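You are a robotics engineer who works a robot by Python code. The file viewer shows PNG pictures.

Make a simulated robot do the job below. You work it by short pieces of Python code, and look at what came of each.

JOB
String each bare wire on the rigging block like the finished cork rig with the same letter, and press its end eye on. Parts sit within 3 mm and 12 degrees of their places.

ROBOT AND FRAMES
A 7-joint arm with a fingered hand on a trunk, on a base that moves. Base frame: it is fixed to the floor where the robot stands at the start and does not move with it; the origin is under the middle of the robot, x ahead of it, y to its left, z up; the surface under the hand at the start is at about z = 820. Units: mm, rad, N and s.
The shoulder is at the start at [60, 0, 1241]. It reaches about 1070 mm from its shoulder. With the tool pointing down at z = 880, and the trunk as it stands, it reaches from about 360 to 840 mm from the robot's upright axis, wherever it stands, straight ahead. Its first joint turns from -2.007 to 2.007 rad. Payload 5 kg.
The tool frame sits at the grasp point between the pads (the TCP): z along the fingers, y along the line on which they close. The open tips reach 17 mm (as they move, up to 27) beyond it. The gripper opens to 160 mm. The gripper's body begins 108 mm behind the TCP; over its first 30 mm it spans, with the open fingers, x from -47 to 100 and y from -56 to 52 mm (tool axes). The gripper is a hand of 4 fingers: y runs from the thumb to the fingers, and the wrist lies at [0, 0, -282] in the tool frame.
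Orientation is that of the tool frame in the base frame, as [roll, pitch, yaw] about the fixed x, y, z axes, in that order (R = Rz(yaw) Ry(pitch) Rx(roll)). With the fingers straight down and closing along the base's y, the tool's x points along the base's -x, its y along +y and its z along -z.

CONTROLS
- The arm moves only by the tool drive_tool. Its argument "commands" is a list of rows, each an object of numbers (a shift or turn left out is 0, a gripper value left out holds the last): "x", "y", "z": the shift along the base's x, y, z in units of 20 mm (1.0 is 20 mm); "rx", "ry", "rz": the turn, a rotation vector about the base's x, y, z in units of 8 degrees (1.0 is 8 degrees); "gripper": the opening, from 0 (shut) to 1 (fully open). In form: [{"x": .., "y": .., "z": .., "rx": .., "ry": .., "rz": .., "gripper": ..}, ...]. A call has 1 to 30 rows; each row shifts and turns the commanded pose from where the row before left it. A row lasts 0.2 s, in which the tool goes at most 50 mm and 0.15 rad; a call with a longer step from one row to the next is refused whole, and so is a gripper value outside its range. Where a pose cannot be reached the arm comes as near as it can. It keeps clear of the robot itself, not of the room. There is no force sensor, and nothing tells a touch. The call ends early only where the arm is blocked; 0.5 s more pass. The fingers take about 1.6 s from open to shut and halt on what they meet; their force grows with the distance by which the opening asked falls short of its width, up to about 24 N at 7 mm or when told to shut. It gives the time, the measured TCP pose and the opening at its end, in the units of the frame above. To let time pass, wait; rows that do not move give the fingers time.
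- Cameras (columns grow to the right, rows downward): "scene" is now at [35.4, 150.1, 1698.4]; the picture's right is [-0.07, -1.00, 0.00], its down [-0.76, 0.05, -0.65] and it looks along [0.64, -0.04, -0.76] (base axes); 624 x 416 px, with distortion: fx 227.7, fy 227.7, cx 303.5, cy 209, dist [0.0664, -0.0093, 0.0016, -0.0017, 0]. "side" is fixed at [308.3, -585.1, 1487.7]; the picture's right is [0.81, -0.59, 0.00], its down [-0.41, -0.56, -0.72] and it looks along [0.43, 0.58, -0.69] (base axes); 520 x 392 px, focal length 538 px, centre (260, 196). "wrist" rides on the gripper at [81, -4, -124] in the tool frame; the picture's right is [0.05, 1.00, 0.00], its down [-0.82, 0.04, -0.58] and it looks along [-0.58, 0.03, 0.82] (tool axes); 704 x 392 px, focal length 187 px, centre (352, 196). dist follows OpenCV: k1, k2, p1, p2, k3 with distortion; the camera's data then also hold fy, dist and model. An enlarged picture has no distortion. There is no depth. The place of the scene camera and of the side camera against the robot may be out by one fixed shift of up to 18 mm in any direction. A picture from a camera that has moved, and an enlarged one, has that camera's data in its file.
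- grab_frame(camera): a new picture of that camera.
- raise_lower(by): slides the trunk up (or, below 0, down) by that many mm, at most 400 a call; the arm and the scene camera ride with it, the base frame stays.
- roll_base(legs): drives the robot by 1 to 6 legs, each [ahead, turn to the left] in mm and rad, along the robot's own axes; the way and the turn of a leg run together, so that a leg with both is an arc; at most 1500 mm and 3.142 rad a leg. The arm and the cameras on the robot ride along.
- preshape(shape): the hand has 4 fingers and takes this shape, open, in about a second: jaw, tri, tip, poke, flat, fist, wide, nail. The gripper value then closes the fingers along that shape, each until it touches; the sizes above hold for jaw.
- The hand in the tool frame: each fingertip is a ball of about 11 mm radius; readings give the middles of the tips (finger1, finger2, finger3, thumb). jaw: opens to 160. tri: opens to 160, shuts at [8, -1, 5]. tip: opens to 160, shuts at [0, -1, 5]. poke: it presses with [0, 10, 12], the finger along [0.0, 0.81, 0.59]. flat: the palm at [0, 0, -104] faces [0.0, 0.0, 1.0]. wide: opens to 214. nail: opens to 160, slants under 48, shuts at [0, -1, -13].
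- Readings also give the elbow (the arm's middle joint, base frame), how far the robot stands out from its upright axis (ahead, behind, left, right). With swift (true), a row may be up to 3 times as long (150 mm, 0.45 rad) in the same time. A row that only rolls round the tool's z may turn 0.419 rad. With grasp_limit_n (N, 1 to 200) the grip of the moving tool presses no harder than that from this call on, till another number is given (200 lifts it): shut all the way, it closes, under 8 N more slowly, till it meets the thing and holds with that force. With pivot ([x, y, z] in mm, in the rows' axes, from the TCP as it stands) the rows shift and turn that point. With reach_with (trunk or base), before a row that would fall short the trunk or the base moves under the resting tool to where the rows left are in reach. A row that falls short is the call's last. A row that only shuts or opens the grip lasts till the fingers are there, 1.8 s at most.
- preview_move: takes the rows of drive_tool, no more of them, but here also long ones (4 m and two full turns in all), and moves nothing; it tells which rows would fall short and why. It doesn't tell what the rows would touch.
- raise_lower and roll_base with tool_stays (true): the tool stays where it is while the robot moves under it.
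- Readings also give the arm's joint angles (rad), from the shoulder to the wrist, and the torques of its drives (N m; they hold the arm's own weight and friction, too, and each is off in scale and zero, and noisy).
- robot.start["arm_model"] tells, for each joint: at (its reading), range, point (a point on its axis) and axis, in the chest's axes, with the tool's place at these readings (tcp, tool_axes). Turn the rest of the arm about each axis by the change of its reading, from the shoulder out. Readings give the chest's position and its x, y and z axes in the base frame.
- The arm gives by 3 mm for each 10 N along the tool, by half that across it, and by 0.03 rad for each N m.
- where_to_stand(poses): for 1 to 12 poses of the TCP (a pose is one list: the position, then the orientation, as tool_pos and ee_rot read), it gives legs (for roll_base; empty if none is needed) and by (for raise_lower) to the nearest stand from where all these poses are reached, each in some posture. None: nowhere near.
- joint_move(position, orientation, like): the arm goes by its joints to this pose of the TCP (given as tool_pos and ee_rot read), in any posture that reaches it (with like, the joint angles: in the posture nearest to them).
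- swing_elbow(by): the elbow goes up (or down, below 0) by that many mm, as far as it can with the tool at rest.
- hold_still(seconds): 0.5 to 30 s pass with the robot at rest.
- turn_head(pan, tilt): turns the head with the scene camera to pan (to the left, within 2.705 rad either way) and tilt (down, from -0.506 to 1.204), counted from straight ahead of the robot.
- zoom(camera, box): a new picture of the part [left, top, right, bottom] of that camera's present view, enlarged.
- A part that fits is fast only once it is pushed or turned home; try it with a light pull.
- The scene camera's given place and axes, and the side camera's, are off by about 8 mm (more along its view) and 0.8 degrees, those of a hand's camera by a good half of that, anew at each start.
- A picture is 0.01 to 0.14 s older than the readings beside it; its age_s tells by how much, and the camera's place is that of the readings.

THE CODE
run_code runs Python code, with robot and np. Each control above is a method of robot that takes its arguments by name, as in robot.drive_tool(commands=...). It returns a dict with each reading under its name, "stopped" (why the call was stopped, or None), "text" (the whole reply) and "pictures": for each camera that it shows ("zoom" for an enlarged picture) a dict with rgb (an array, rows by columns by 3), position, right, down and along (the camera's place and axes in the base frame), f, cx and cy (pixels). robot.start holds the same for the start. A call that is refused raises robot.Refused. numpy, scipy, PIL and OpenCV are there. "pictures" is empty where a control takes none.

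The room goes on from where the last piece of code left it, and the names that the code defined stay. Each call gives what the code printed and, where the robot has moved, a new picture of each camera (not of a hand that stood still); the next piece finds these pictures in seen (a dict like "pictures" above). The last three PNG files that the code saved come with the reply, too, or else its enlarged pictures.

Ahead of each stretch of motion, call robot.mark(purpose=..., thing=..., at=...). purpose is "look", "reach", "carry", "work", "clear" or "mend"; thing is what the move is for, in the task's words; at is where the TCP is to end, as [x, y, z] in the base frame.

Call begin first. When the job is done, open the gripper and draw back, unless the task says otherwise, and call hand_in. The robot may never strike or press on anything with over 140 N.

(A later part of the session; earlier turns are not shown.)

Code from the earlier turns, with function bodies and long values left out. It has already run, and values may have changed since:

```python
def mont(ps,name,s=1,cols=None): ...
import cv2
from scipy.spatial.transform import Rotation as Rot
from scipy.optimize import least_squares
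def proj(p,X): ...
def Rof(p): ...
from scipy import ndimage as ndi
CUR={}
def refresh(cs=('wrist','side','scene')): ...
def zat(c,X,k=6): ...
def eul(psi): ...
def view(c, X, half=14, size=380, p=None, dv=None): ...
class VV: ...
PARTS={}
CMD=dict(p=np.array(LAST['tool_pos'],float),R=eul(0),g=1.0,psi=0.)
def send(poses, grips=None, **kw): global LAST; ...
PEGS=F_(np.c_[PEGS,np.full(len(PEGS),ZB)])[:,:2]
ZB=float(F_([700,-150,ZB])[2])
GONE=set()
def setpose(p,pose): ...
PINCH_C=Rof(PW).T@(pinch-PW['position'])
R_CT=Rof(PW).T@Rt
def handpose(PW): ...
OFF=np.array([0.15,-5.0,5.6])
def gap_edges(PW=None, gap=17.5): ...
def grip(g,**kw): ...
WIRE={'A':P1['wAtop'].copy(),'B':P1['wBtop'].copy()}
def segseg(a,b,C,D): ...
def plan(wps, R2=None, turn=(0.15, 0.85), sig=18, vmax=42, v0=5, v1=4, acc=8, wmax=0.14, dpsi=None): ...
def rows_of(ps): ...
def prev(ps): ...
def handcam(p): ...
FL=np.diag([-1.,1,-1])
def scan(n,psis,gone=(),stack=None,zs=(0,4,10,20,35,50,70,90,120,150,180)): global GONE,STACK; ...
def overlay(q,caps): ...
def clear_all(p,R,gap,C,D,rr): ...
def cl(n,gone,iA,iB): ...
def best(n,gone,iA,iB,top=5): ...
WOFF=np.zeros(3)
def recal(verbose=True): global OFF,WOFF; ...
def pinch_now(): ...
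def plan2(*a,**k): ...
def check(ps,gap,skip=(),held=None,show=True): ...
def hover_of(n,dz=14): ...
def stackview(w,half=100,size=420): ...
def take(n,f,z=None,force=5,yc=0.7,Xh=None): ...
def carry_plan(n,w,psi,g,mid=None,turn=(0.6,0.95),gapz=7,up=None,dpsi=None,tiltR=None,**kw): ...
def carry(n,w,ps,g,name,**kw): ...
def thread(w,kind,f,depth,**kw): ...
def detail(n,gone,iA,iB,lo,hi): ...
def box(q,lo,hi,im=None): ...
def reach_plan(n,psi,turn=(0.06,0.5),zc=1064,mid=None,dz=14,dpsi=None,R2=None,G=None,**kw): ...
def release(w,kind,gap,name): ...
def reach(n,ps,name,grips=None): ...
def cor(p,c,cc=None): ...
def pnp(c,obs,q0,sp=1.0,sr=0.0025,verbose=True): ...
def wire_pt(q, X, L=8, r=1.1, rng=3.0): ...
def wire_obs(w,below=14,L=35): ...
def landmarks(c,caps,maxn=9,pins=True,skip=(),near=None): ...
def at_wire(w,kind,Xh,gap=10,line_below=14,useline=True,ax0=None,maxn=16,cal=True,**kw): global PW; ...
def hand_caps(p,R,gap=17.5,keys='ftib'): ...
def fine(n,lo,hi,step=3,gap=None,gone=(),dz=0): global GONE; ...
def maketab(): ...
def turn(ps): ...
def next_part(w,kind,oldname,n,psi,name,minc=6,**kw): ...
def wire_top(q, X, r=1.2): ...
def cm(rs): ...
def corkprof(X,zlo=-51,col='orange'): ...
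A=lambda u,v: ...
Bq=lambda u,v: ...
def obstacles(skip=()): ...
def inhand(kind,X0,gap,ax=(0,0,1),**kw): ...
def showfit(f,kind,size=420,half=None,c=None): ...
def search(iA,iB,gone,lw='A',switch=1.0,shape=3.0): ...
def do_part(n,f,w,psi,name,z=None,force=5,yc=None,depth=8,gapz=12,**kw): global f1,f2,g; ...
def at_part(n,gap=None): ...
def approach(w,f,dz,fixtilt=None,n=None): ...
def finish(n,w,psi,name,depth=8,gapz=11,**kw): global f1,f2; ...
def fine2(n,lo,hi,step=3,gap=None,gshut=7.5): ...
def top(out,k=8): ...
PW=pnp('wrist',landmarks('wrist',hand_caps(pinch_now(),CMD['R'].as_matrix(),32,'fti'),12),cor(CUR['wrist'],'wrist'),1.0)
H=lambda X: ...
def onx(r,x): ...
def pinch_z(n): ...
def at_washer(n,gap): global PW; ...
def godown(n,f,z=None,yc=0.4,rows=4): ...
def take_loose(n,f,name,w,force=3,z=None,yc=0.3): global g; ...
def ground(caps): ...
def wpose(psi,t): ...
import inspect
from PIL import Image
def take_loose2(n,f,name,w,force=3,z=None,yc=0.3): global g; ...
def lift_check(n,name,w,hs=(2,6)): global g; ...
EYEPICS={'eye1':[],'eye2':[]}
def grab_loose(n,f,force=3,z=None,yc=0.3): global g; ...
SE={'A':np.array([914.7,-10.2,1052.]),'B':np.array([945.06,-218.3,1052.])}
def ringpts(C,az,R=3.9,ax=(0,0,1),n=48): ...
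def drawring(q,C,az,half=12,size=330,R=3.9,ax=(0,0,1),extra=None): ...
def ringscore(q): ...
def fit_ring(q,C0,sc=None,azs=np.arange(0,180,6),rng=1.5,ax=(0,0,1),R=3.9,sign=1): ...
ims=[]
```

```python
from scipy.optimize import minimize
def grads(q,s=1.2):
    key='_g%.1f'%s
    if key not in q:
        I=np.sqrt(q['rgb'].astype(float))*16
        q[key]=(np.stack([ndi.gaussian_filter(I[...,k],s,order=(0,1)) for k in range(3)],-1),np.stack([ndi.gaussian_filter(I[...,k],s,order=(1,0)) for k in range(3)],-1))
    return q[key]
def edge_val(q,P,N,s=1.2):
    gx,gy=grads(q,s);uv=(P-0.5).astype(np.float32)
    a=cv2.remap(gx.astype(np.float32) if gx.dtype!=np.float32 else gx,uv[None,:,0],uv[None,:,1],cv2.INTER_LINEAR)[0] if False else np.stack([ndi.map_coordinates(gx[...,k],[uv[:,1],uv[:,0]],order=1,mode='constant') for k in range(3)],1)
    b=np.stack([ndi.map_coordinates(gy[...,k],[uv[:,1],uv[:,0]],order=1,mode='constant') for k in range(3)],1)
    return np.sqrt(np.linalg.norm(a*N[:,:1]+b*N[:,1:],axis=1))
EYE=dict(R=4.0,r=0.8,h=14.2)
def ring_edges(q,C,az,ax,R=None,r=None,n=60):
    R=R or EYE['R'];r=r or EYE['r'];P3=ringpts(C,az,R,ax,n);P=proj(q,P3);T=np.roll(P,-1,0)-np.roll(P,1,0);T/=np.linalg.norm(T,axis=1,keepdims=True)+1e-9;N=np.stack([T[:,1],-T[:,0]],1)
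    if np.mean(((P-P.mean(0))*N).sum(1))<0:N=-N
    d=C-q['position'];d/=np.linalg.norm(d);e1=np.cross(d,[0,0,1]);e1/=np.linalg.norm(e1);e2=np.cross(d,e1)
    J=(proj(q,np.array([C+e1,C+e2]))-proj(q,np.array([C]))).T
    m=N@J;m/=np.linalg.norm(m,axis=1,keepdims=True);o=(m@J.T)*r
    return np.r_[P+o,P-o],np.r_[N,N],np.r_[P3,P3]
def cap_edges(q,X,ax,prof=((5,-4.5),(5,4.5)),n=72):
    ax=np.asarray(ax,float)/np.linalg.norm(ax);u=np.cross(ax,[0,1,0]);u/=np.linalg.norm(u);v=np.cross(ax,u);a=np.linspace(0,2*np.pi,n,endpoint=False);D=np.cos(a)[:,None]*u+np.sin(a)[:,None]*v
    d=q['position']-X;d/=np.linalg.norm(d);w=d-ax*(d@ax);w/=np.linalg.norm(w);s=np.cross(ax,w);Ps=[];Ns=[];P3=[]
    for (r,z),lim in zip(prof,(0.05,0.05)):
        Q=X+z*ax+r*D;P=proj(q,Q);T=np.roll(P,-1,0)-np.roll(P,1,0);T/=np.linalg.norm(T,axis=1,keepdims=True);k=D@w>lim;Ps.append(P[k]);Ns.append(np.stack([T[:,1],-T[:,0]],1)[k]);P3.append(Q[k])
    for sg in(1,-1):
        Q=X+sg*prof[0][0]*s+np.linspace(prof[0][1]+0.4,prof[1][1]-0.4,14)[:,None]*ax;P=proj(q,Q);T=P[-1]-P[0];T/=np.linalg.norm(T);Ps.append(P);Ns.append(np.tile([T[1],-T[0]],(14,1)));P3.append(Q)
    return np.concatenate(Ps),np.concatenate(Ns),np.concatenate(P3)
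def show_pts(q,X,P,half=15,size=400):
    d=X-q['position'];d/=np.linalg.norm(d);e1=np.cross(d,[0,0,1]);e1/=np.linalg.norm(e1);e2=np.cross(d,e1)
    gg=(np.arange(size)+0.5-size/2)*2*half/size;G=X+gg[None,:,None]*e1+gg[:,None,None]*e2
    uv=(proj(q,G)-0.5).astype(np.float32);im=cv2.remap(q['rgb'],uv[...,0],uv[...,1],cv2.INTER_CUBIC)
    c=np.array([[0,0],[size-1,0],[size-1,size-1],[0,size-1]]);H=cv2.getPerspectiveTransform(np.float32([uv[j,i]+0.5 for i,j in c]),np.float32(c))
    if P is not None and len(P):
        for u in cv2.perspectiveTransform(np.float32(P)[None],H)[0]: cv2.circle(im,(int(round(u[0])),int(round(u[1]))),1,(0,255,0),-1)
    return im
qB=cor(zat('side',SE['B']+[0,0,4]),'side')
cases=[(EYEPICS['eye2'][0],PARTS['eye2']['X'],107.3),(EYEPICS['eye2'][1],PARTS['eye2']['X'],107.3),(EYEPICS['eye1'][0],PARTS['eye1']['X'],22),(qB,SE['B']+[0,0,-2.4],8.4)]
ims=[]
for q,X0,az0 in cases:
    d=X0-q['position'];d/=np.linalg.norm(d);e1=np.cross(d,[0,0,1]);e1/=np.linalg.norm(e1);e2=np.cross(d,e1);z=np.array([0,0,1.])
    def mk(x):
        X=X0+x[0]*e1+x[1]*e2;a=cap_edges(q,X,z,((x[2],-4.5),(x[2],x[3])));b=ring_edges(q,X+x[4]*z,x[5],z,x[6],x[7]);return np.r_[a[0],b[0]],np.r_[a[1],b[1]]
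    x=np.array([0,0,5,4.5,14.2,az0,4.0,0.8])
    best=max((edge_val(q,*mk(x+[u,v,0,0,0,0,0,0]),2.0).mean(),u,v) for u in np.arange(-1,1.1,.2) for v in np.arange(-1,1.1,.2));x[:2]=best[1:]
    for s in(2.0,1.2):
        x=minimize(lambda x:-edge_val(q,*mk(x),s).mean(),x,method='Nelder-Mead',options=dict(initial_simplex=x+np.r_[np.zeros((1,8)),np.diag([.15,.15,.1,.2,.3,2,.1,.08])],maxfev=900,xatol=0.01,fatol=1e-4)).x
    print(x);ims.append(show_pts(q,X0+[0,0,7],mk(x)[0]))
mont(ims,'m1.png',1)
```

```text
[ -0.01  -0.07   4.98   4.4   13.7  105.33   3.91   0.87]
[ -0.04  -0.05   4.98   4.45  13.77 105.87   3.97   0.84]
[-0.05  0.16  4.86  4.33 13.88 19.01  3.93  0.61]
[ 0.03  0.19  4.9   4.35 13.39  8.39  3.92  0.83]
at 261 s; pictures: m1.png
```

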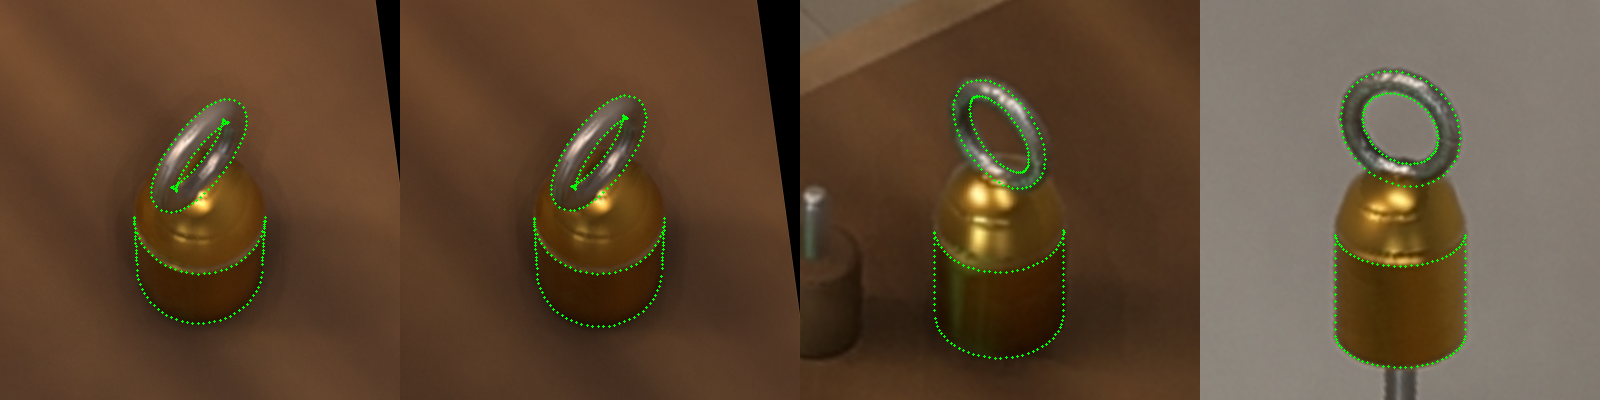

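```python
EYE=dict(R=3.95,r=0.82,h=13.7);PROF=((4.98,-4.5),(4.98,4.42))
def vis_mask(q,P3,occ):
    ok=np.ones(len(P3),bool);O=np.tile(q['position'],(len(P3),1));D=P3+(O-P3)/np.linalg.norm(O-P3,axis=1,keepdims=True)*1.0
    for a,b,r in occ: ok&=segseg(np.array(a,float),np.array(b,float),O,D)>r+0.15
    return ok
def fit_eye(qs,X0,ax0,az0,occ=(),prior_x=(2,2,2),prior_t=0.15,rng=2.0,its=3,tilt=True):
    X=np.array(X0,float);ax=np.array(ax0,float);ax/=np.linalg.norm(ax);az=az0;X00=X.copy();ax00=ax.copy()
    for it in range(its):
        rays=[];azs=[];ims=[];stat=[];rg=rng if it==0 else 0.6
        for q in qs:
            o=q['position'];pts=[];st=[]
            for part in(0,1):
                C=X+ax*EYE['h']*part;d=C-o;d/=np.linalg.norm(d);e1=np.cross(d,[0,0,1]);e1/=np.linalg.norm(e1);e2=np.cross(d,e1)
                gen=(lambda x:cap_edges(q,C+x[0]*e1+x[1]*e2,ax,PROF)) if part==0 else (lambda x:ring_edges(q,C+x[0]*e1+x[1]*e2,x[2],ax))
                x0=np.array([0,0,az]);P,N,P3=gen(x0);k=vis_mask(q,P3,occ)
                if k.sum()<(22 if part==0 else 40): st.append((int(k.sum()),0));continue
                J=(proj(q,np.array([C+e1,C+e2]))-proj(q,np.array([C])))
                oo=np.arange(-rg,rg+.01,0.2);s0=1.2 if np.linalg.norm(J[0])<7 else 1.6
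                b=max((edge_val(q,P[k]+u*J[0]+v*J[1],N[k],s0).mean(),u,v) for u in oo for v in oo)
                def val(x):
                    P,N,_=gen(x if part else np.r_[x,0]);return -edge_val(q,P[k],N[k],1.2).mean()
                x=np.array([b[1],b[2],az][:2+part]);m=len(x)
                rs=minimize(val,x,method='Nelder-Mead',options=dict(initial_simplex=x+np.r_[np.zeros((1,m)),np.diag([.12,.12,3][:m])],xatol=0.02,fatol=1e-3));x=rs.x
                rays.append((part,o,C+x[0]*e1+x[1]*e2,e1,e2));pts.append(gen(np.r_[x,0][:3])[0][k]);st.append((int(k.sum()),round(float(-rs.fun),1)))
                if part: azs.append(x[2])
            ims.append((q,np.concatenate(pts) if pts else None));stat.append(st)
        def res(y,raw=False):
            a=np.r_[y[3:],1];a/=np.linalg.norm(a);out=[]
            for part,o,Pm,e1,e2 in rays:
                C=y[:3]+a*EYE['h']*part;dd=(Pm-o)/np.linalg.norm(Pm-o);v=C-o;v=v-dd*(v@dd);out+=[v@e1/0.12,v@e2/0.12]
            if raw: return np.array(out)*0.12
            return np.r_[out,(y[:3]-X00)/np.array(prior_x),(y[3:]-ax00[:2]/ax00[2])/(prior_t if tilt else 1e-4)]
        y=least_squares(res,np.r_[X,ax[:2]/ax[2]]).x;X=y[:3];ax=np.r_[y[3:],1];ax/=np.linalg.norm(ax)
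        if azs: az=float(np.mean(azs))
    return dict(X=X,ax=ax,az=az,azs=azs,stat=stat,res=res(y,True),ims=[show_pts(q,X+ax*6,P,15,330) for q,P in ims])
import time
t=time.time();fe=fit_eye([EYEPICS['eye2'][1],cor(zat('scene',PARTS['eye2']['X']),'scene')],PARTS['eye2']['X']+[.5,-.5,0],[0,0,1],105,prior_x=(2,2,0.1));print(fe['X'],np.degrees(fe['ax'][:2]),fe['azs'],fe['stat'],fe['res'],time.time()-t)
mont(fe['ims'],'m1.png')
n='eye2'
ps,c=reach_plan(n,-25,turn=(0.1,0.62),dpsi=99,dz=22);prev(ps)
print([np.round(p+R.apply(OFF)+WOFF).tolist() for p,R in ps])
```

```text
[747.4   22.99 832.01] [-11.03  -3.07] [np.float64(83.51279444630808), np.float64(72.17963736098307)] [[(98, 2.2), (120, 2.4)], [(98, 3.8), (120, 4.1)]] [-0.04  0.15 -0.52  0.89 -0.11 -0.11 -0.55 -0.9 ] 1.2065913677215576
22 rows; clearance 7t/wireB 12f 22f 34f 32t 27t 26t 26t 30t 37t 43i 44i 55i 76i 90t 80t 66t 55t 46t 27f 14f 8f/eye2
every row is in reach
[[700.0, -199.0, 1038.0], [701.0, -196.0, 1054.0], [705.0, -176.0, 1064.0], [711.0, -148.0, 1064.0], [715.0, -132.0, 1064.0], [718.0, -118.0, 1064.0], [721.0, -103.0, 1064.0], [724.0, -88.0, 1064.0], [727.0, -74.0, 1064.0], [730.0, -59.0, 1064.0], [733.0, -45.0, 1064.0], [737.0, -30.0, 1064.0], [740.0, -15.0, 1064.0], [743.0, -1.0, 1064.0], [747.0, 16.0, 1060.0], [748.0, 23.0, 1024.0], [748.0, 23.0, 982.0], [748.0, 23.0, 943.0], [748.0, 23.0, 911.0], [748.0, 23.0, 887.0], [748.0, 23.0, 872.0], [748.0, 23.0, 864.0]]
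at 261 s; pictures: scene, wrist, side, m1.png
```

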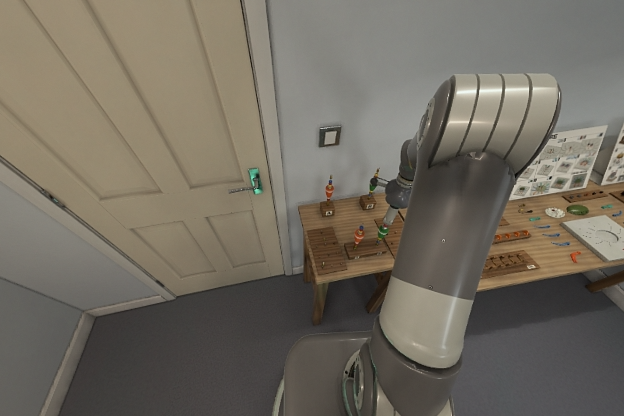

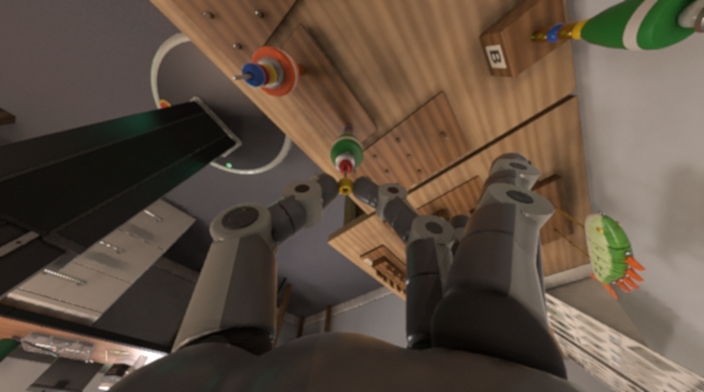

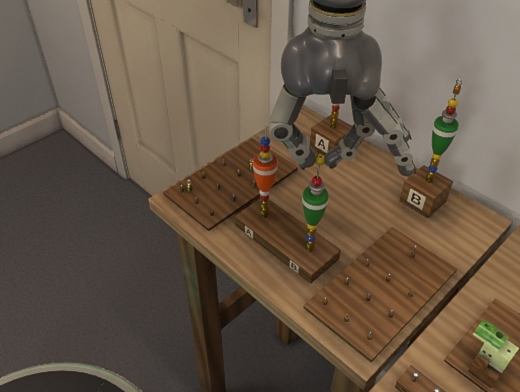

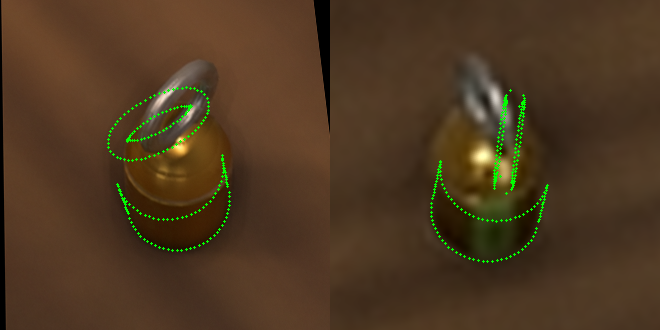

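```python
ims=[]
for qs,X0,az0 in(([EYEPICS['eye2'][1]],PARTS['eye2']['X'],105),([EYEPICS['eye2'][0]],PARTS['eye2']['X'],100),([EYEPICS['eye1'][0]],PARTS['eye1']['X'],22),([qB],SE['B']+[0,0,-2.6],8)):
    fe=fit_eye(qs,X0+[.7,-.7,0],[0.03,0.03,1],az0,prior_x=(2,2,0.1));print(fe['X']-X0,np.degrees(fe['ax'][:2]),fe['azs'],fe['stat'],fe['res']);ims+=fe['ims']
mont(ims,'m1.png')
```

```text
[-0.02  0.06  0.  ] [0.28 0.18] [np.float64(105.92132497535023)] [[(98, 3.3), (120, 2.9)]] [ 0.  0.  0. -0.]
Traceback (most recent call last):
  File "code142", line 3, in <module>
    fe=fit_eye(qs,X0+[.7,-.7,0],[0.03,0.03,1],az0,prior_x=(2,2,0.1));print(fe['X']-X0,np.degrees(fe['ax'][:2]),fe['azs'],fe['stat'],fe['res']);ims+=fe['ims']
  File "code141", line 23, in fit_eye
    rs=minimize(val,x,method='Nelder-Mead',options=dict(initial_simplex=x+np.r_[np.zeros((1,m)),np.diag([.12,.12,3][:m])],xatol=0.02,fatol=1e-3));x=rs.x
  File "code141", line 21, in val
    P,N,_=gen(x if part else np.r_[x,0]);return -edge_val(q,P[k],N[k],1.2).mean()
                                                            ~^^^
IndexError: boolean index did not match indexed array along axis 0; size of axis is 98 but size of corresponding boolean axis is 96
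at 261 s; pictures: none, as the robot has not moved
```

```python
def cap_edges(q,X,ax,prof=PROF,n=35):
    ax=np.asarray(ax,float)/np.linalg.norm(ax)
    d=q['position']-X;d/=np.linalg.norm(d);w=d-ax*(d@ax);w/=np.linalg.norm(w);s=np.cross(ax,w);Ps=[];Ns=[];P3=[]
    a=np.radians(np.linspace(-85,85,n));D=np.cos(a)[:,None]*w+np.sin(a)[:,None]*s
    for (r,z) in prof:
        Q=X+z*ax+r*D;P=proj(q,Q);T=np.gradient(P,axis=0);T/=np.linalg.norm(T,axis=1,keepdims=True);Ps.append(P);Ns.append(np.stack([T[:,1],-T[:,0]],1));P3.append(Q)
    for sg in(1,-1):
        Q=X+sg*prof[0][0]*s+np.linspace(prof[0][1]+0.4,prof[1][1]-0.4,14)[:,None]*ax;P=proj(q,Q);T=P[-1]-P[0];T/=np.linalg.norm(T);Ps.append(P);Ns.append(np.tile([T[1],-T[0]],(14,1)));P3.append(Q)
    return np.concatenate(Ps),np.concatenate(Ns),np.concatenate(P3)
ims=[]
for qs,X0,az0 in(([EYEPICS['eye2'][1]],PARTS['eye2']['X'],105),([EYEPICS['eye2'][0]],PARTS['eye2']['X'],100),([EYEPICS['eye1'][0]],PARTS['eye1']['X'],22),([qB],SE['B']+[0,0,-2.6],8)):
    fe=fit_eye(qs,X0+[.7,-.7,0],[0.03,0.03,1],az0,prior_x=(2,2,0.1));print(fe['X']-X0,np.degrees(fe['ax'][:2]),fe['azs'],fe['stat'],fe['res']);ims+=fe['ims']
mont(ims,'m1.png')
```

```text
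[-0.03  0.05  0.  ] [0.33 0.19] [np.float64(105.91077538154009)] [[(98, 3.3), (120, 2.9)]] [ 0.  0.  0. -0.]
[-0.27 -0.14 -0.  ] [-8.94 -5.6 ] [np.float64(104.83825151704924)] [[(98, 2.3), (120, 2.6)]] [ 0.    0.01  0.   -0.01]
[-0.13 -0.21  0.  ] [0.13 1.38] [np.float64(19.428235133250354)] [[(98, 3.6), (120, 4.0)]] [ 0.  0.  0. -0.]
[0.4  0.18 0.  ] [-3.37 -1.83] [np.float64(8.29096947773494)] [[(98, 5.0), (120, 4.3)]] [ 0.    0.01 -0.   -0.01]
at 261 s; pictures: m1.png
```

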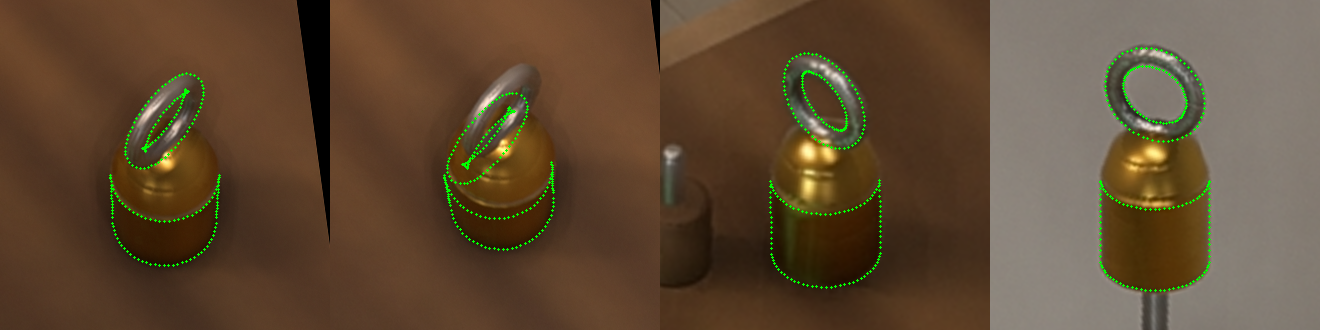

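```python
_edge_val=edge_val if '_edge_val' not in globals() else _edge_val
def edge_val(q,P,N,s=1.2):
    v=_edge_val(q,P,N,s)**2;return v/(v+4)
def greyv(q,P):
    if '_gr' not in q: q['_gr']=np.clip((ringscore(q)-0.35)/0.3,0,1)
    return ndi.map_coordinates(q['_gr'],[P[:,1]-.5,P[:,0]-.5],order=1,mode='nearest')
src=inspect.getsource(fit_eye)
src=src.replace("b=max((edge_val(q,P[k]+u*J[0]+v*J[1],N[k],s0).mean(),u,v) for u in oo for v in oo)",
 "mid=lambda P:((P[:60]+P[60:])/2)[k[:60]]\n                b=max((edge_val(q,P[k]+u*J[0]+v*J[1],N[k],s0).mean()+(0.5*greyv(q,mid(P)+u*J[0]+v*J[1]).mean() if part else 0),u,v) for u in oo for v in oo)")
src=src.replace("st.append((int(k.sum()),round(float(-rs.fun),1)))","st.append((int(k.sum()),round(float(-rs.fun),2)))").replace('fatol=1e-3','fatol=2e-4')
exec(src);FIT_EYE_SRC=src
ims=[]
for qs,X0,az0 in(([EYEPICS['eye2'][1]],PARTS['eye2']['X'],105),([EYEPICS['eye2'][0]],PARTS['eye2']['X'],100),([EYEPICS['eye1'][0]],PARTS['eye1']['X'],22),([qB],SE['B']+[0,0,-2.6],8)):
    fe=fit_eye(qs,X0+[.7,-.7,0],[0.03,0.03,1],az0,prior_x=(2,2,0.1));print(fe['X']-X0,np.degrees(fe['ax'][:2]),fe['azs'],fe['stat'],fe['res']);ims+=fe['ims']
mont(ims,'m1.png')
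```

```text
[-0.02  0.07  0.  ] [0.3  0.22] [np.float64(105.69865073267678)] [[(98, 0.7), (120, 0.63)]] [ 0.  0.  0. -0.]
[0.03 0.04 0.  ] [0.18 0.16] [np.float64(105.69221904741363)] [[(98, 0.71), (120, 0.65)]] [ 0.  0.  0. -0.]
[-0.13 -0.18  0.  ] [0.06 1.15] [np.float64(19.365564661909776)] [[(98, 0.75), (120, 0.77)]] [ 0.  0.  0. -0.]
[0.36 0.18 0.  ] [-3.29 -1.93] [np.float64(11.177191878411769)] [[(98, 0.83), (120, 0.81)]] [ 0.    0.01 -0.   -0.01]
at 261 s; pictures: m1.png
```

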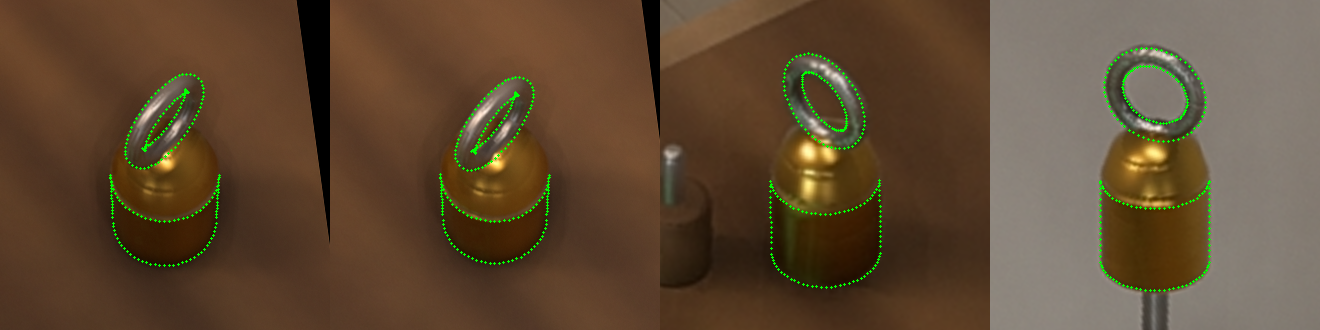

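```python
RAZ={'eye1':20.5,'eye2':106}
def at_eye(n,gap=14):
    global PW
    P=PARTS[n];refresh(['wrist','side'])
    hp0=pinch_now();caps=hand_caps(hp0,CMD['R'].as_matrix(),gap,'fti')
    ob=landmarks('wrist',caps,10,skip=[n],near=P['X']);p=zat('wrist',P['X']+[0,0,6])
    PW=pnp('wrist',ob,cor(CUR['wrist'],'wrist'),1.5,verbose=False);hp,hR=handpose(PW)
    f=fit_eye([setpose(p,PW)],P['X'],[0,0,1],RAZ[n],occ=hand_caps(hp,hR,gap,'ft'),prior_x=(2,2,0.01),tilt=False,rng=1.6,its=2)
    d=Rof(PW).T@(f['X']-PW['position']);ob.append((n,P['X'],d/np.linalg.norm(d),0.1))
    print(' seen-map',f['X']-P['X'],f['stat'],f['res'],'ring az',f['azs'])
    PW=pnp('wrist',ob,cor(CUR['wrist'],'wrist'),1.5);hp,hR=handpose(PW)
    e,pw=gap_edges(gap=gap);Xh=FL@hR.T@(P['X']-hp)
    print(' part in hand',Xh,'edges',e[:,0],'| pinch above board %.2f'%(hp[2]-ZB),'pinch-model',hp-hp0,np.degrees(Rot.from_matrix(hR@CMD['R'].as_matrix().T).as_rotvec()))
    f.update(hp=hp,hR=hR,Xh=Xh,pw=pw);mont(f['ims']+[cv2.resize(p['rgb'],(593,330))],'m1.png',1.2);return f
n='eye2'
ps,c=reach_plan(n,-25,turn=(0.1,0.62),dpsi=99,dz=19)
release('B','bead',18,'yellow bead');Image.fromarray(stackview('B')).save('m2.png')
robot.mark(purpose='reach',thing='end eye for wire B',at=[float(a) for a in ps[-1][0]-[0,0,19]])
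r=send(ps,[14.5/160 if i>=4 else None for i in range(len(ps))])
f=at_eye(n,14.5)
```

```text
22 rows; clearance 7t/wireB 12f 22f 34f 32t 27t 26t 27t 30t 38t 43i 44i 56i 77i 91t 79t 65t 54t 46t 25f 11f/eye2 6f/eye2
t262.6 n1 cmd [ 700.11 -195.6  1032.96] read-cmd [-1.71  0.1   1.64] [0.02 0.03 0.21] gap 17.8 tips [0.2, 19.3, 6.2] [-0.2, -21.6, 4.2] trunk 140.0 
t267.4 n22 cmd [748.4   27.44 864.92] read-cmd [-1.5  -0.14  1.28] [0.36 0.15 0.04] gap 13.7 tips [-0.3, 18.0, 6.0] [0.9, -20.5, 5.5] trunk 140.0 
 seen-map [ 0.06 -0.01  0.  ] [[(98, 0.72), (120, 0.67)]] [ 0.01 -0.02 -0.01  0.02] ring az [np.float64(107.21038326557425)]
 pnp wrist [ 0.56  1.46 -0.06] sd [0.15 0.11 0.3 ] p7:0.06 p8:0.05 p6:0.09 p4:0.09 p5:0.06 p3:0.01 p2:0.03 p15:0.04 p16:0.04 p17:0.07 eye2:0.01
 part in hand [  0.04  -1.58 -28.61] edges [-6.79  7.65] | pinch above board 33.54 pinch-model [ 0.56  1.46 -0.06] [-0.03 -0.15 -0.03]
at 267 s; pictures: scene, wrist, side, m2.png, m1.png
```

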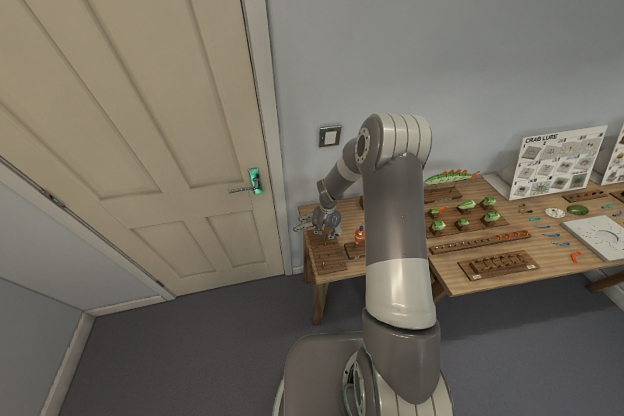

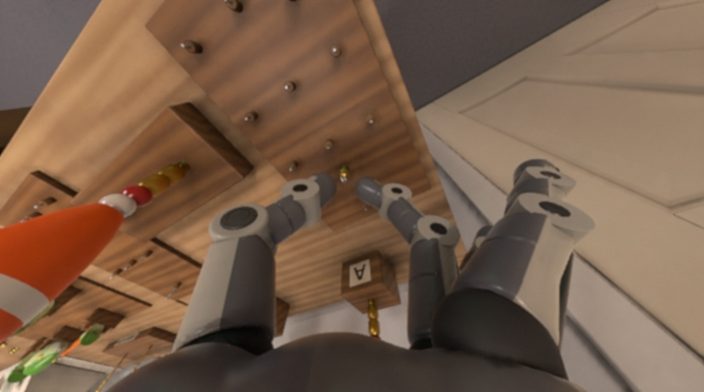

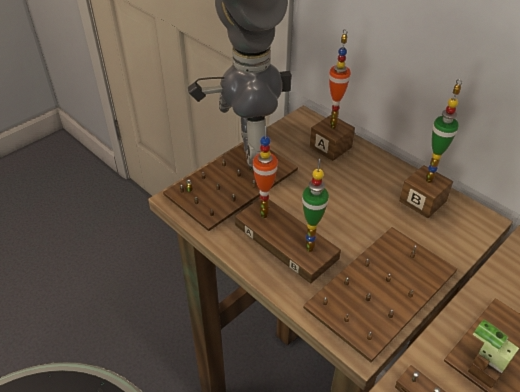

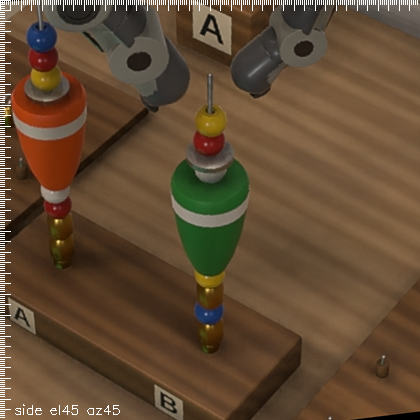

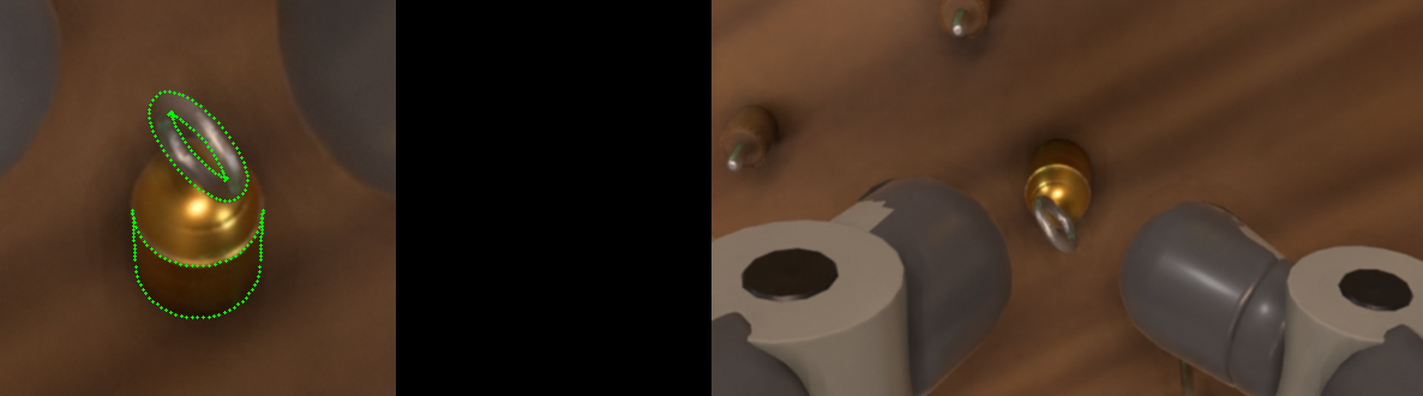

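```python
z=ZB+14.2
goal=np.r_[PARTS[n]['X'][:2],z+2.5]-f['hR'][:,1]*0.25;d=goal-f['hp']
send([(CMD['p']+np.r_[d[:2]*u,d[2]*s],CMD['R']) for u,s in((0.7,0.12),(1,0.45),(1,0.82),(1,1))]);f=at_eye(n,14.5)
```

```text
t268.5 n4 cmd [747.73  25.75 848.08] read-cmd [-1.63  0.75  1.02] [0.36 0.15 0.04] gap 13.7 tips [-0.3, 18.0, 6.0] [0.9, -20.5, 5.5] trunk 140.0 
 seen-map [ 0.17 -0.09 -0.  ] [[(98, 0.69), (120, 0.66)]] [ 0.1   0.06 -0.1  -0.06] ring az [np.float64(105.05670397380186)]
 pnp wrist [-0.61  1.56 -0.24] sd [0.14 0.11 0.28] p7:0.07 p8:0.15 p6:0.11 p4:0.08 p5:0.04 p3:0.06 p2:0.08 p15:0.11 p9:0.04 p16:0.12 eye2:0.04
 part in hand [  1.06   0.63 -11.61] edges [-6.95  7.65] | pinch above board 16.53 pinch-model [-0.61  1.56 -0.24] [ 0.03 -0.22 -0.02]
at 269 s; pictures: scene, wrist, side, m1.png
```

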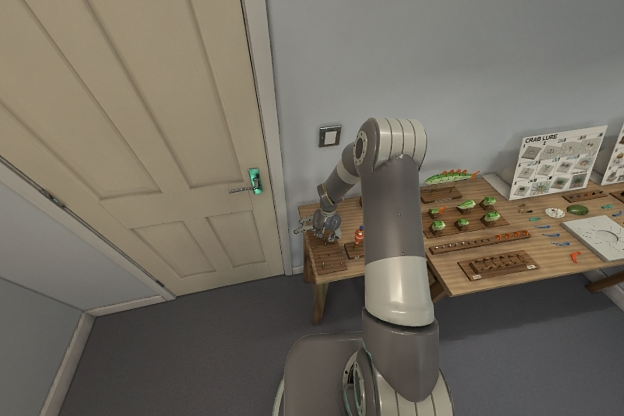

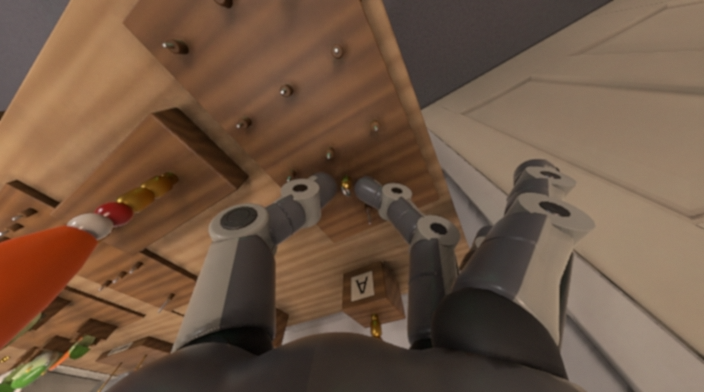

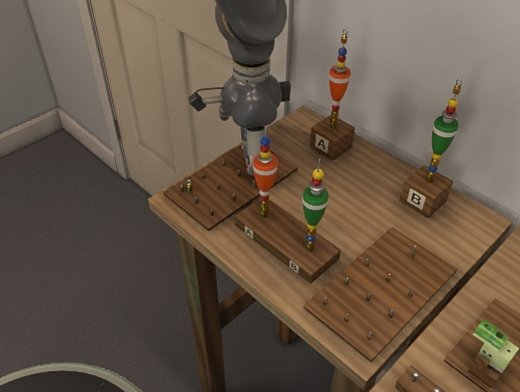

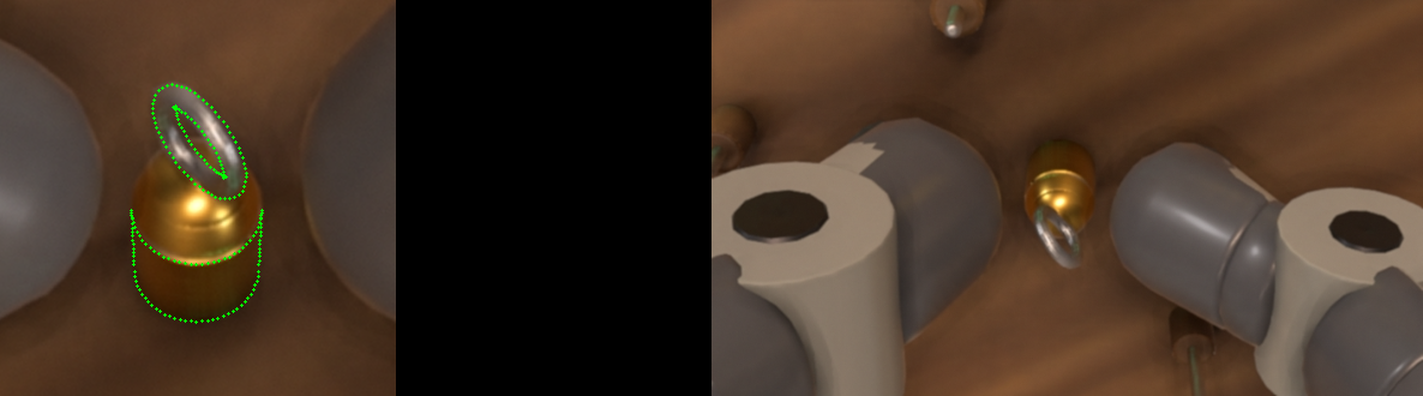

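```python
goal=np.r_[PARTS[n]['X'][:2],z]-f['hR'][:,1]*0.25;d=goal-f['hp'];d[:2]*=0.9
send([(CMD['p']+d*[1,1,0.5],CMD['R']),(CMD['p']+d,CMD['R'])]);f=at_eye(n,14.5)
```

```text
t269.4 n2 cmd [748.79  25.66 845.75] read-cmd [-2.19  0.44  1.45] [0.21 0.09 0.04] gap 13.7 tips [-0.3, 18.0, 6.0] [0.1, -19.2, 4.1] trunk 140.0 
 seen-map [ 0.14  0.05 -0.  ] [[(98, 0.69), (120, 0.68)]] [-0.05  0.02  0.05 -0.02] ring az [np.float64(104.72208442556912)]
 pnp wrist [-0.62  0.77  0.45] sd [0.14 0.11 0.27] p7:0.12 p8:0.14 p6:0.15 p4:0.14 p5:0.06 p3:0.08 p2:0.07 p15:0.04 p16:0.02 p17:0.06 eye2:0.03
 part in hand [-0.26  1.01 -9.96] edges [-6.35  7.68] | pinch above board 14.88 pinch-model [-0.62  0.77  0.45] [-0.09 -0.2  -0.04]
at 269 s; pictures: scene, wrist, side, m1.png
```

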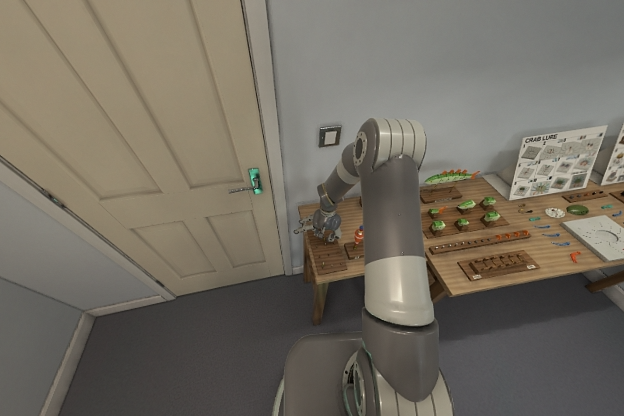

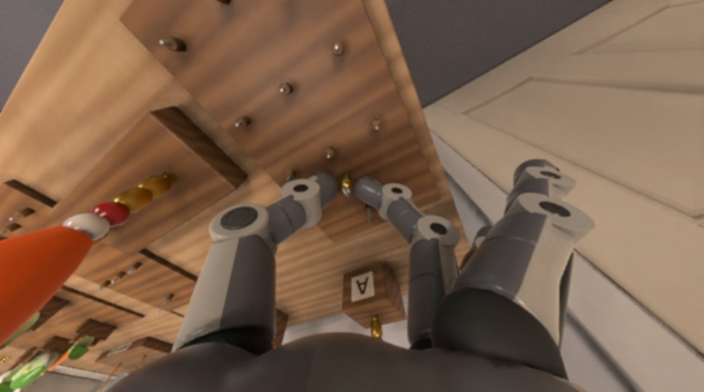

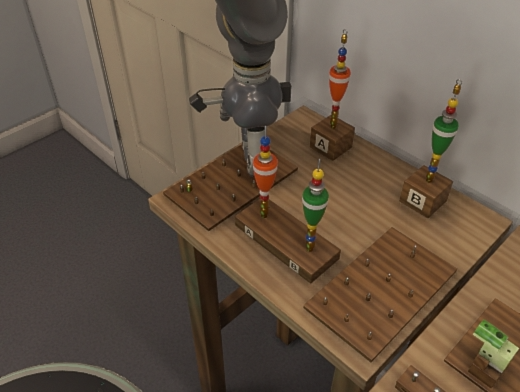

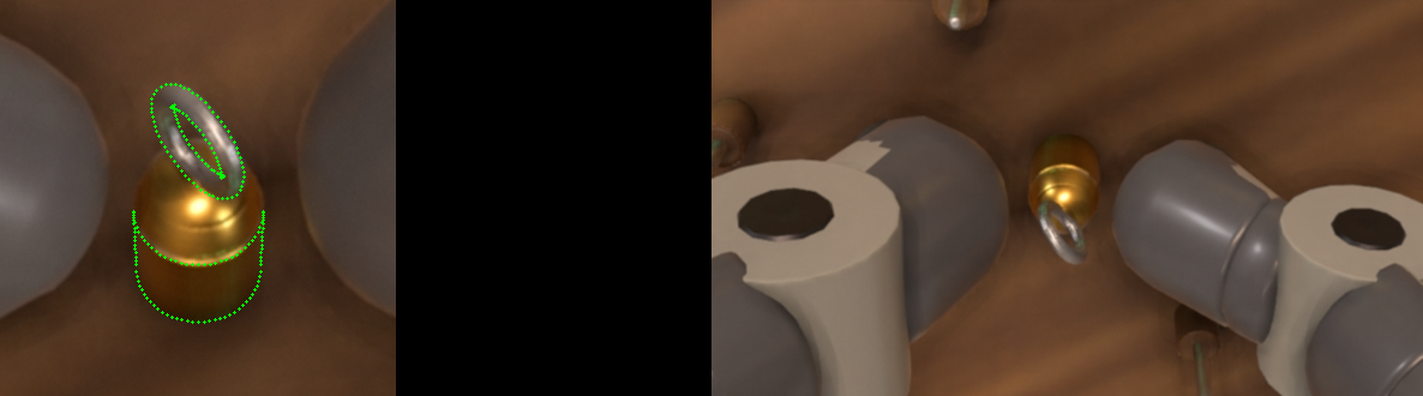

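```python
def psi_now():
    y=CMD['R'].apply([0,1,0]);return np.degrees(np.arctan2(-y[0],y[1]))
def eye_inhand(X0,ax0,azh,gap,**kw):
    q0=cor(CUR['wrist'],'wrist');p=zat('wrist',q0['position']+Rof(q0)@(PINCH_C+R_CT@FL@(np.asarray(X0,float)+[0,0,6])))
    f=fit_eye([handcam(p)],X0,ax0,azh,occ=hand_caps(np.zeros(3),FL,gap,'ft'),**{'prior_x':(0.7,2,0.4),'rng':1.6,**kw})
    print(' in hand',f['X'],np.degrees(f['ax'][:2]),'ring az in hand %.1f'%f['az'],f['stat']);f['p']=p
    mont(f['ims']+[cv2.resize(p['rgb'],(593,330))],'m1.png',1.2);return f
r=grip(0,grasp_limit_n=4);refresh(['wrist'])
g=eye_inhand(f['Xh']*[1,0.3,1],[0,0,1],RAZ[n]-psi_now(),max(r['finger_gap'],7))
```

```text
t270.7 n1 cmd [748.79  25.66 845.75] read-cmd [-1.99  0.24  1.15] [0.31 0.04 0.04] gap 4.6 tips [0.2, 11.6, 5.4] [-0.1, -14.6, 3.8] trunk 140.0 
 in hand [ -0.55  -0.35 -10.01] [1.4  1.42] ring az in hand 128.0 [[(73, 0.66), (120, 0.71)]]
at 271 s; pictures: scene, wrist, side, m1.png
```

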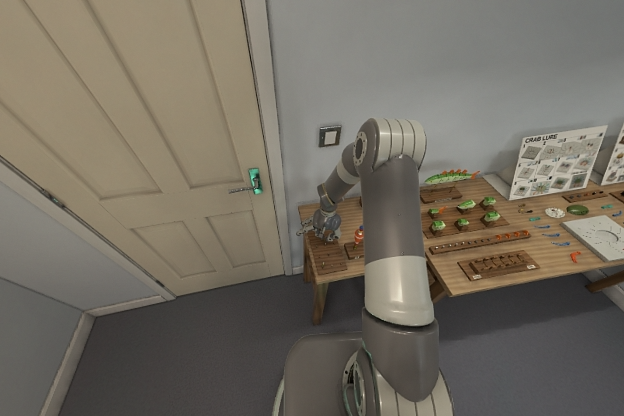

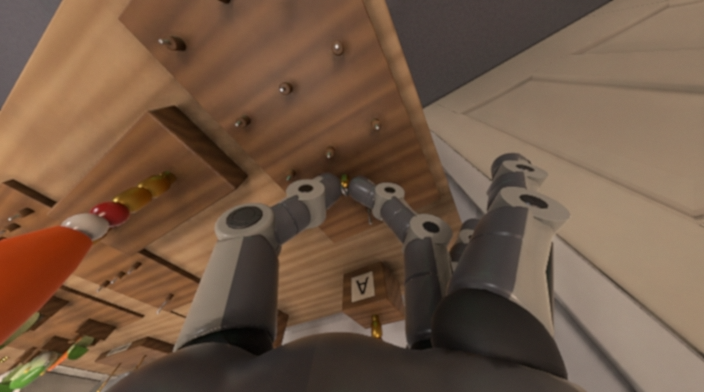

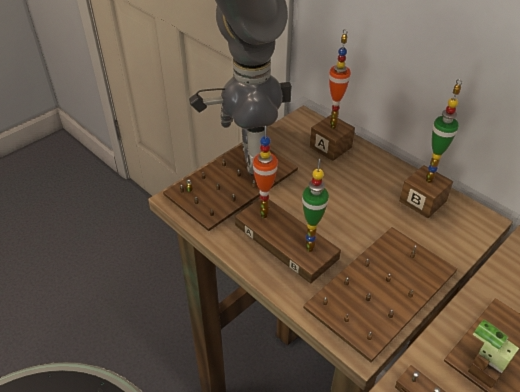

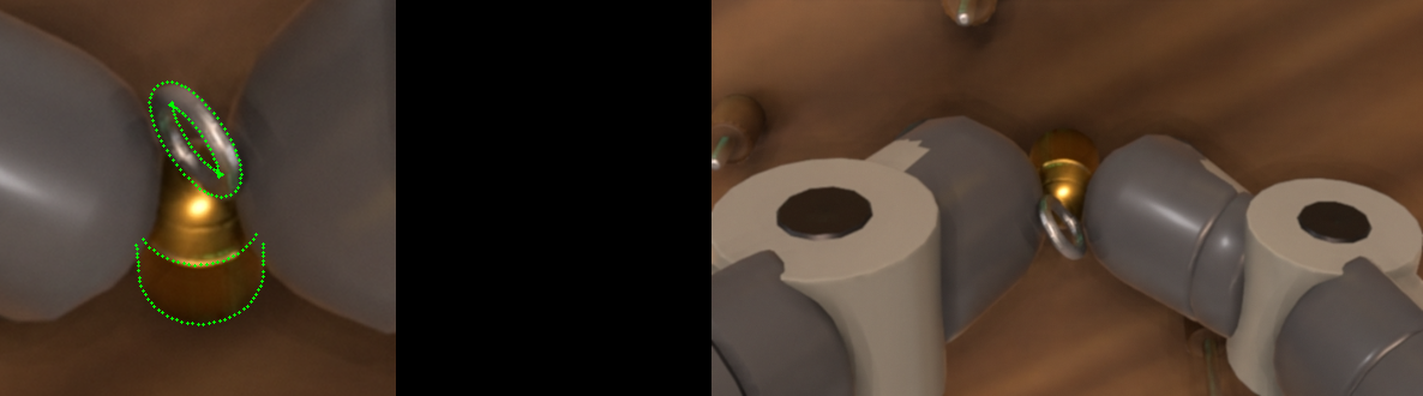

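```python
g0=g
robot.mark(purpose='carry',thing='end eye onto wire B',at=[float(WIRE['B'][0]),float(WIRE['B'][1]),1040])
p0=CMD['p'].copy();r=send([(p0+[0,0,h],CMD['R']) for h in(2,6)]);refresh(['wrist'])
g=eye_inhand(g0['X'],g0['ax'],g0['az'],6,prior_x=(0.4,2,0.8))
psw=(8.4-g['az']+270)%180-270;print('psi at wire',psw)
S=pinch_now()
ps,c=carry_plan(n,'B',psw,g,gapz=9,mid=[np.r_[S[:2],1058],np.array([745,-20,1070.]),np.array([722,-130,1070.])],turn=(0.42,0.92),v0=7,dpsi=psw-psi_now());prev(ps)
```

```text
t271.4 n2 cmd [748.79  25.66 851.75] read-cmd [-2.99  0.44  0.45] [0.31 0.04 0.04] gap 5.1 tips [0.2, 11.6, 5.4] [-0.1, -14.6, 3.8] trunk 140.0 
 in hand [ -0.64  -0.49 -10.23] [1.25 3.  ] ring az in hand 128.0 [[(67, 0.67), (120, 0.68)]]
psi at wire -119.61801516314071
22 rows; clearance 15f 18f 26f 46f 54t 64t 77t 91t 73i 53i 41i 40i 48t 42t 38t 37t 37t 40t 44f 27h 14h 8h/wireB
every row is in reach
at 271 s; pictures: scene, wrist, side, m1.png
```

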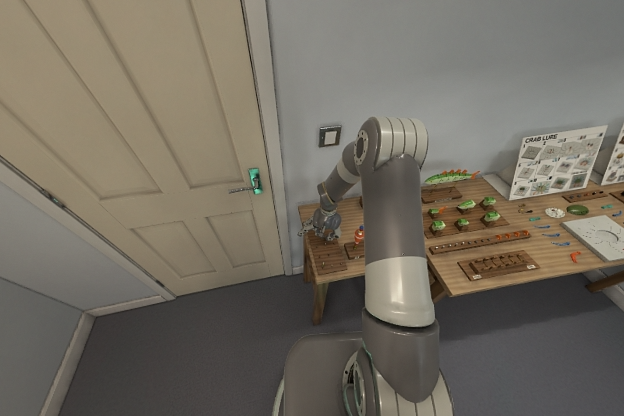

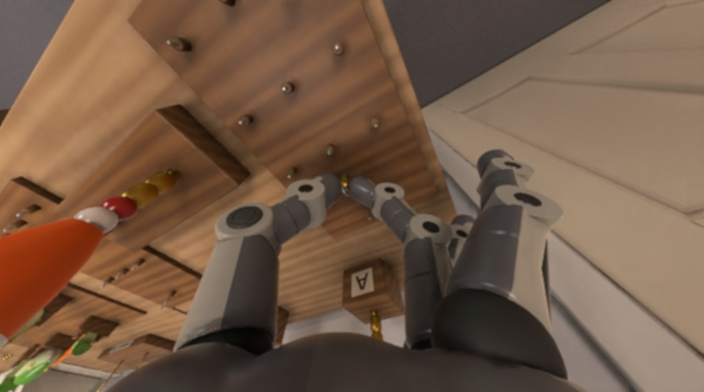

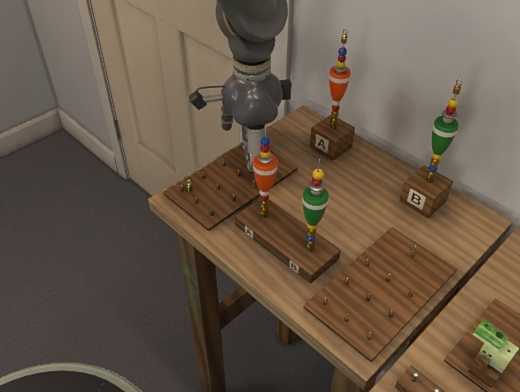

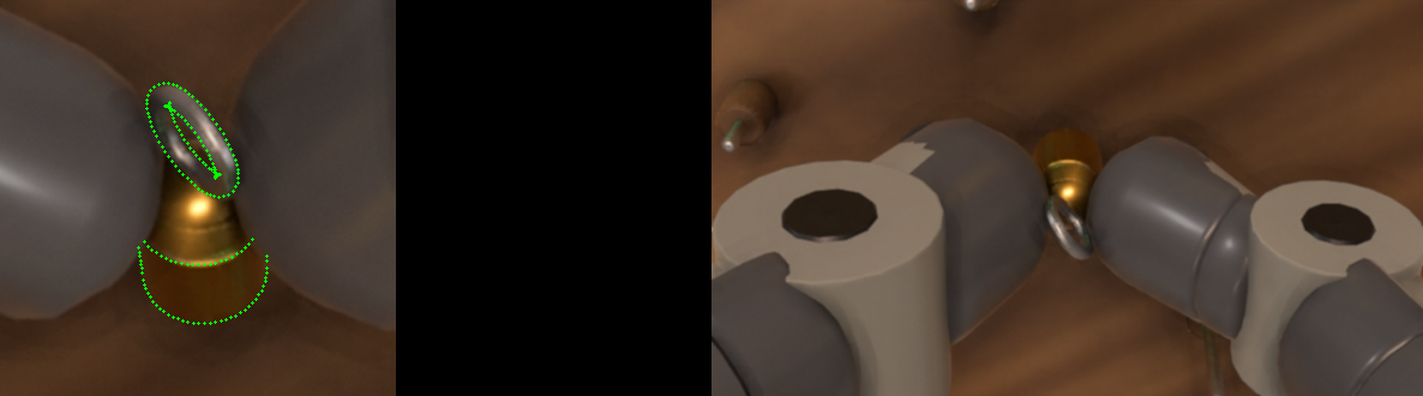

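```python
def upright(psi,axh):
    R=eul(psi);a=R.apply(FL@np.asarray(axh));w=np.cross(a,[0,0,1]);return Rot.from_rotvec(w)*R
def eye_at_wire(w,g,line_below=6,useline=True,side=True,gap=6,prior_x=(1,1,1),rng=1.6,**kw):
    global PW
    refresh(['wrist','side']);hp0=pinch_now();caps=hand_caps(hp0,CMD['R'].as_matrix(),gap,'fti')
    ob=landmarks('wrist',caps+[(hp0,hp0-[0,0,10],5)],16);ims=[]
    if useline: o2,im=wire_obs(w,line_below);ob+=o2;ims.append(im)
    PW=pnp('wrist',ob,cor(CUR['wrist'],'wrist'),1.0);hp,hR=handpose(PW)
    X0=hp+hR@FL@g['Xh'];ax0=hR@FL@g['axh'];ps_=np.degrees(np.arctan2(-hR[0,1],hR[1,1]))
    qs=[setpose(zat('wrist',X0+[0,0,4]),PW)]+([cor(zat('side',X0+[0,0,4]),'side')] if side else [])
    f=fit_eye(qs,X0,ax0,g['azh']+ps_,occ=hand_caps(hp,hR,gap,'ft'),prior_x=prior_x,rng=rng,**kw)
    f['B']=f['X']-f['ax']*4.5;f.update(hp=hp,hR=hR,Xh=FL@hR.T@(f['X']-hp),axh=FL@hR.T@f['ax'],azh=f['az']-ps_,qs=qs)
    print(' bottom-wiretop',f['B']-WIRE[w]-[0,0,1.1],'tilt',np.degrees(f['ax'][:2]),'ring az',np.round(np.array(f['azs'])%180,1),'| in hand',f['Xh'],np.degrees(f['axh'][:2]),f['stat'],'res',f['res'],'| hand-cmd',hp-hp0,np.degrees(Rot.from_matrix(hR@CMD['R'].as_matrix().T).as_rotvec()))
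    sv=cor(zat('side',WIRE[w]),'side')
    mont(f['ims']+[show_pts(sv,WIRE[w]-[0,0,2],None,20,330)]+[cv2.resize(i,(330,330)) for i in ims],'m1.png',1.2);return f
g['Xh'],g['axh'],g['azh']=g['X'],g['ax'],g['az']
ps,c=carry_plan(n,'B',psw,g,gapz=9,mid=[np.r_[S[:2],1058],np.array([745,-20,1070.]),np.array([722,-130,1070.])],turn=(0.42,0.92),v0=7,dpsi=psw-psi_now(),tiltR=upright(psw,g['ax']))
GONE.add(n);r=send(ps)
f1=eye_at_wire('B',g,line_below=5)
```

```text
22 rows; clearance 15f 18f 27f 46t 55t 66t 79t 91t 71i 52i 41i 40i 47t 42t 38t 36t 37t 39t 45t 28h 14h 8h/wireB
t276.2 n22 cmd [ 698.93 -195.36 1055.14] read-cmd [-2.13  1.06  1.16] [0.13 0.25 0.26] gap 4.7 tips [0.2, 11.6, 5.4] [-0.1, -14.6, 3.8] trunk 140.0 
 pnp wrist [-1.07  0.36 -0.42] sd [0.17 0.23 0.2 ] sBred:0.05 sBblue:0.12 p2:0.19 p15:0.07 p12:0.04 p16:0.08 p13:0.07 p17:0.15 p14:0.13 LB0:0.03
 bottom-wiretop [-1.26  0.27  8.66] tilt [0.32 1.5 ] ring az [179.4   1.2] | in hand [ -0.64  -0.58 -10.14] [0.13 2.22] [[(66, 0.77), (120, 0.67)], [(70, 0.71), (120, 0.76)]] res [ 0.14  0.07 -0.1  -0.05  0.15  0.01 -0.11 -0.02] | hand-cmd [-1.07  0.36 -0.42] [-0.14  0.45  0.2 ]
at 276 s; pictures: scene, wrist, side, m1.png
```

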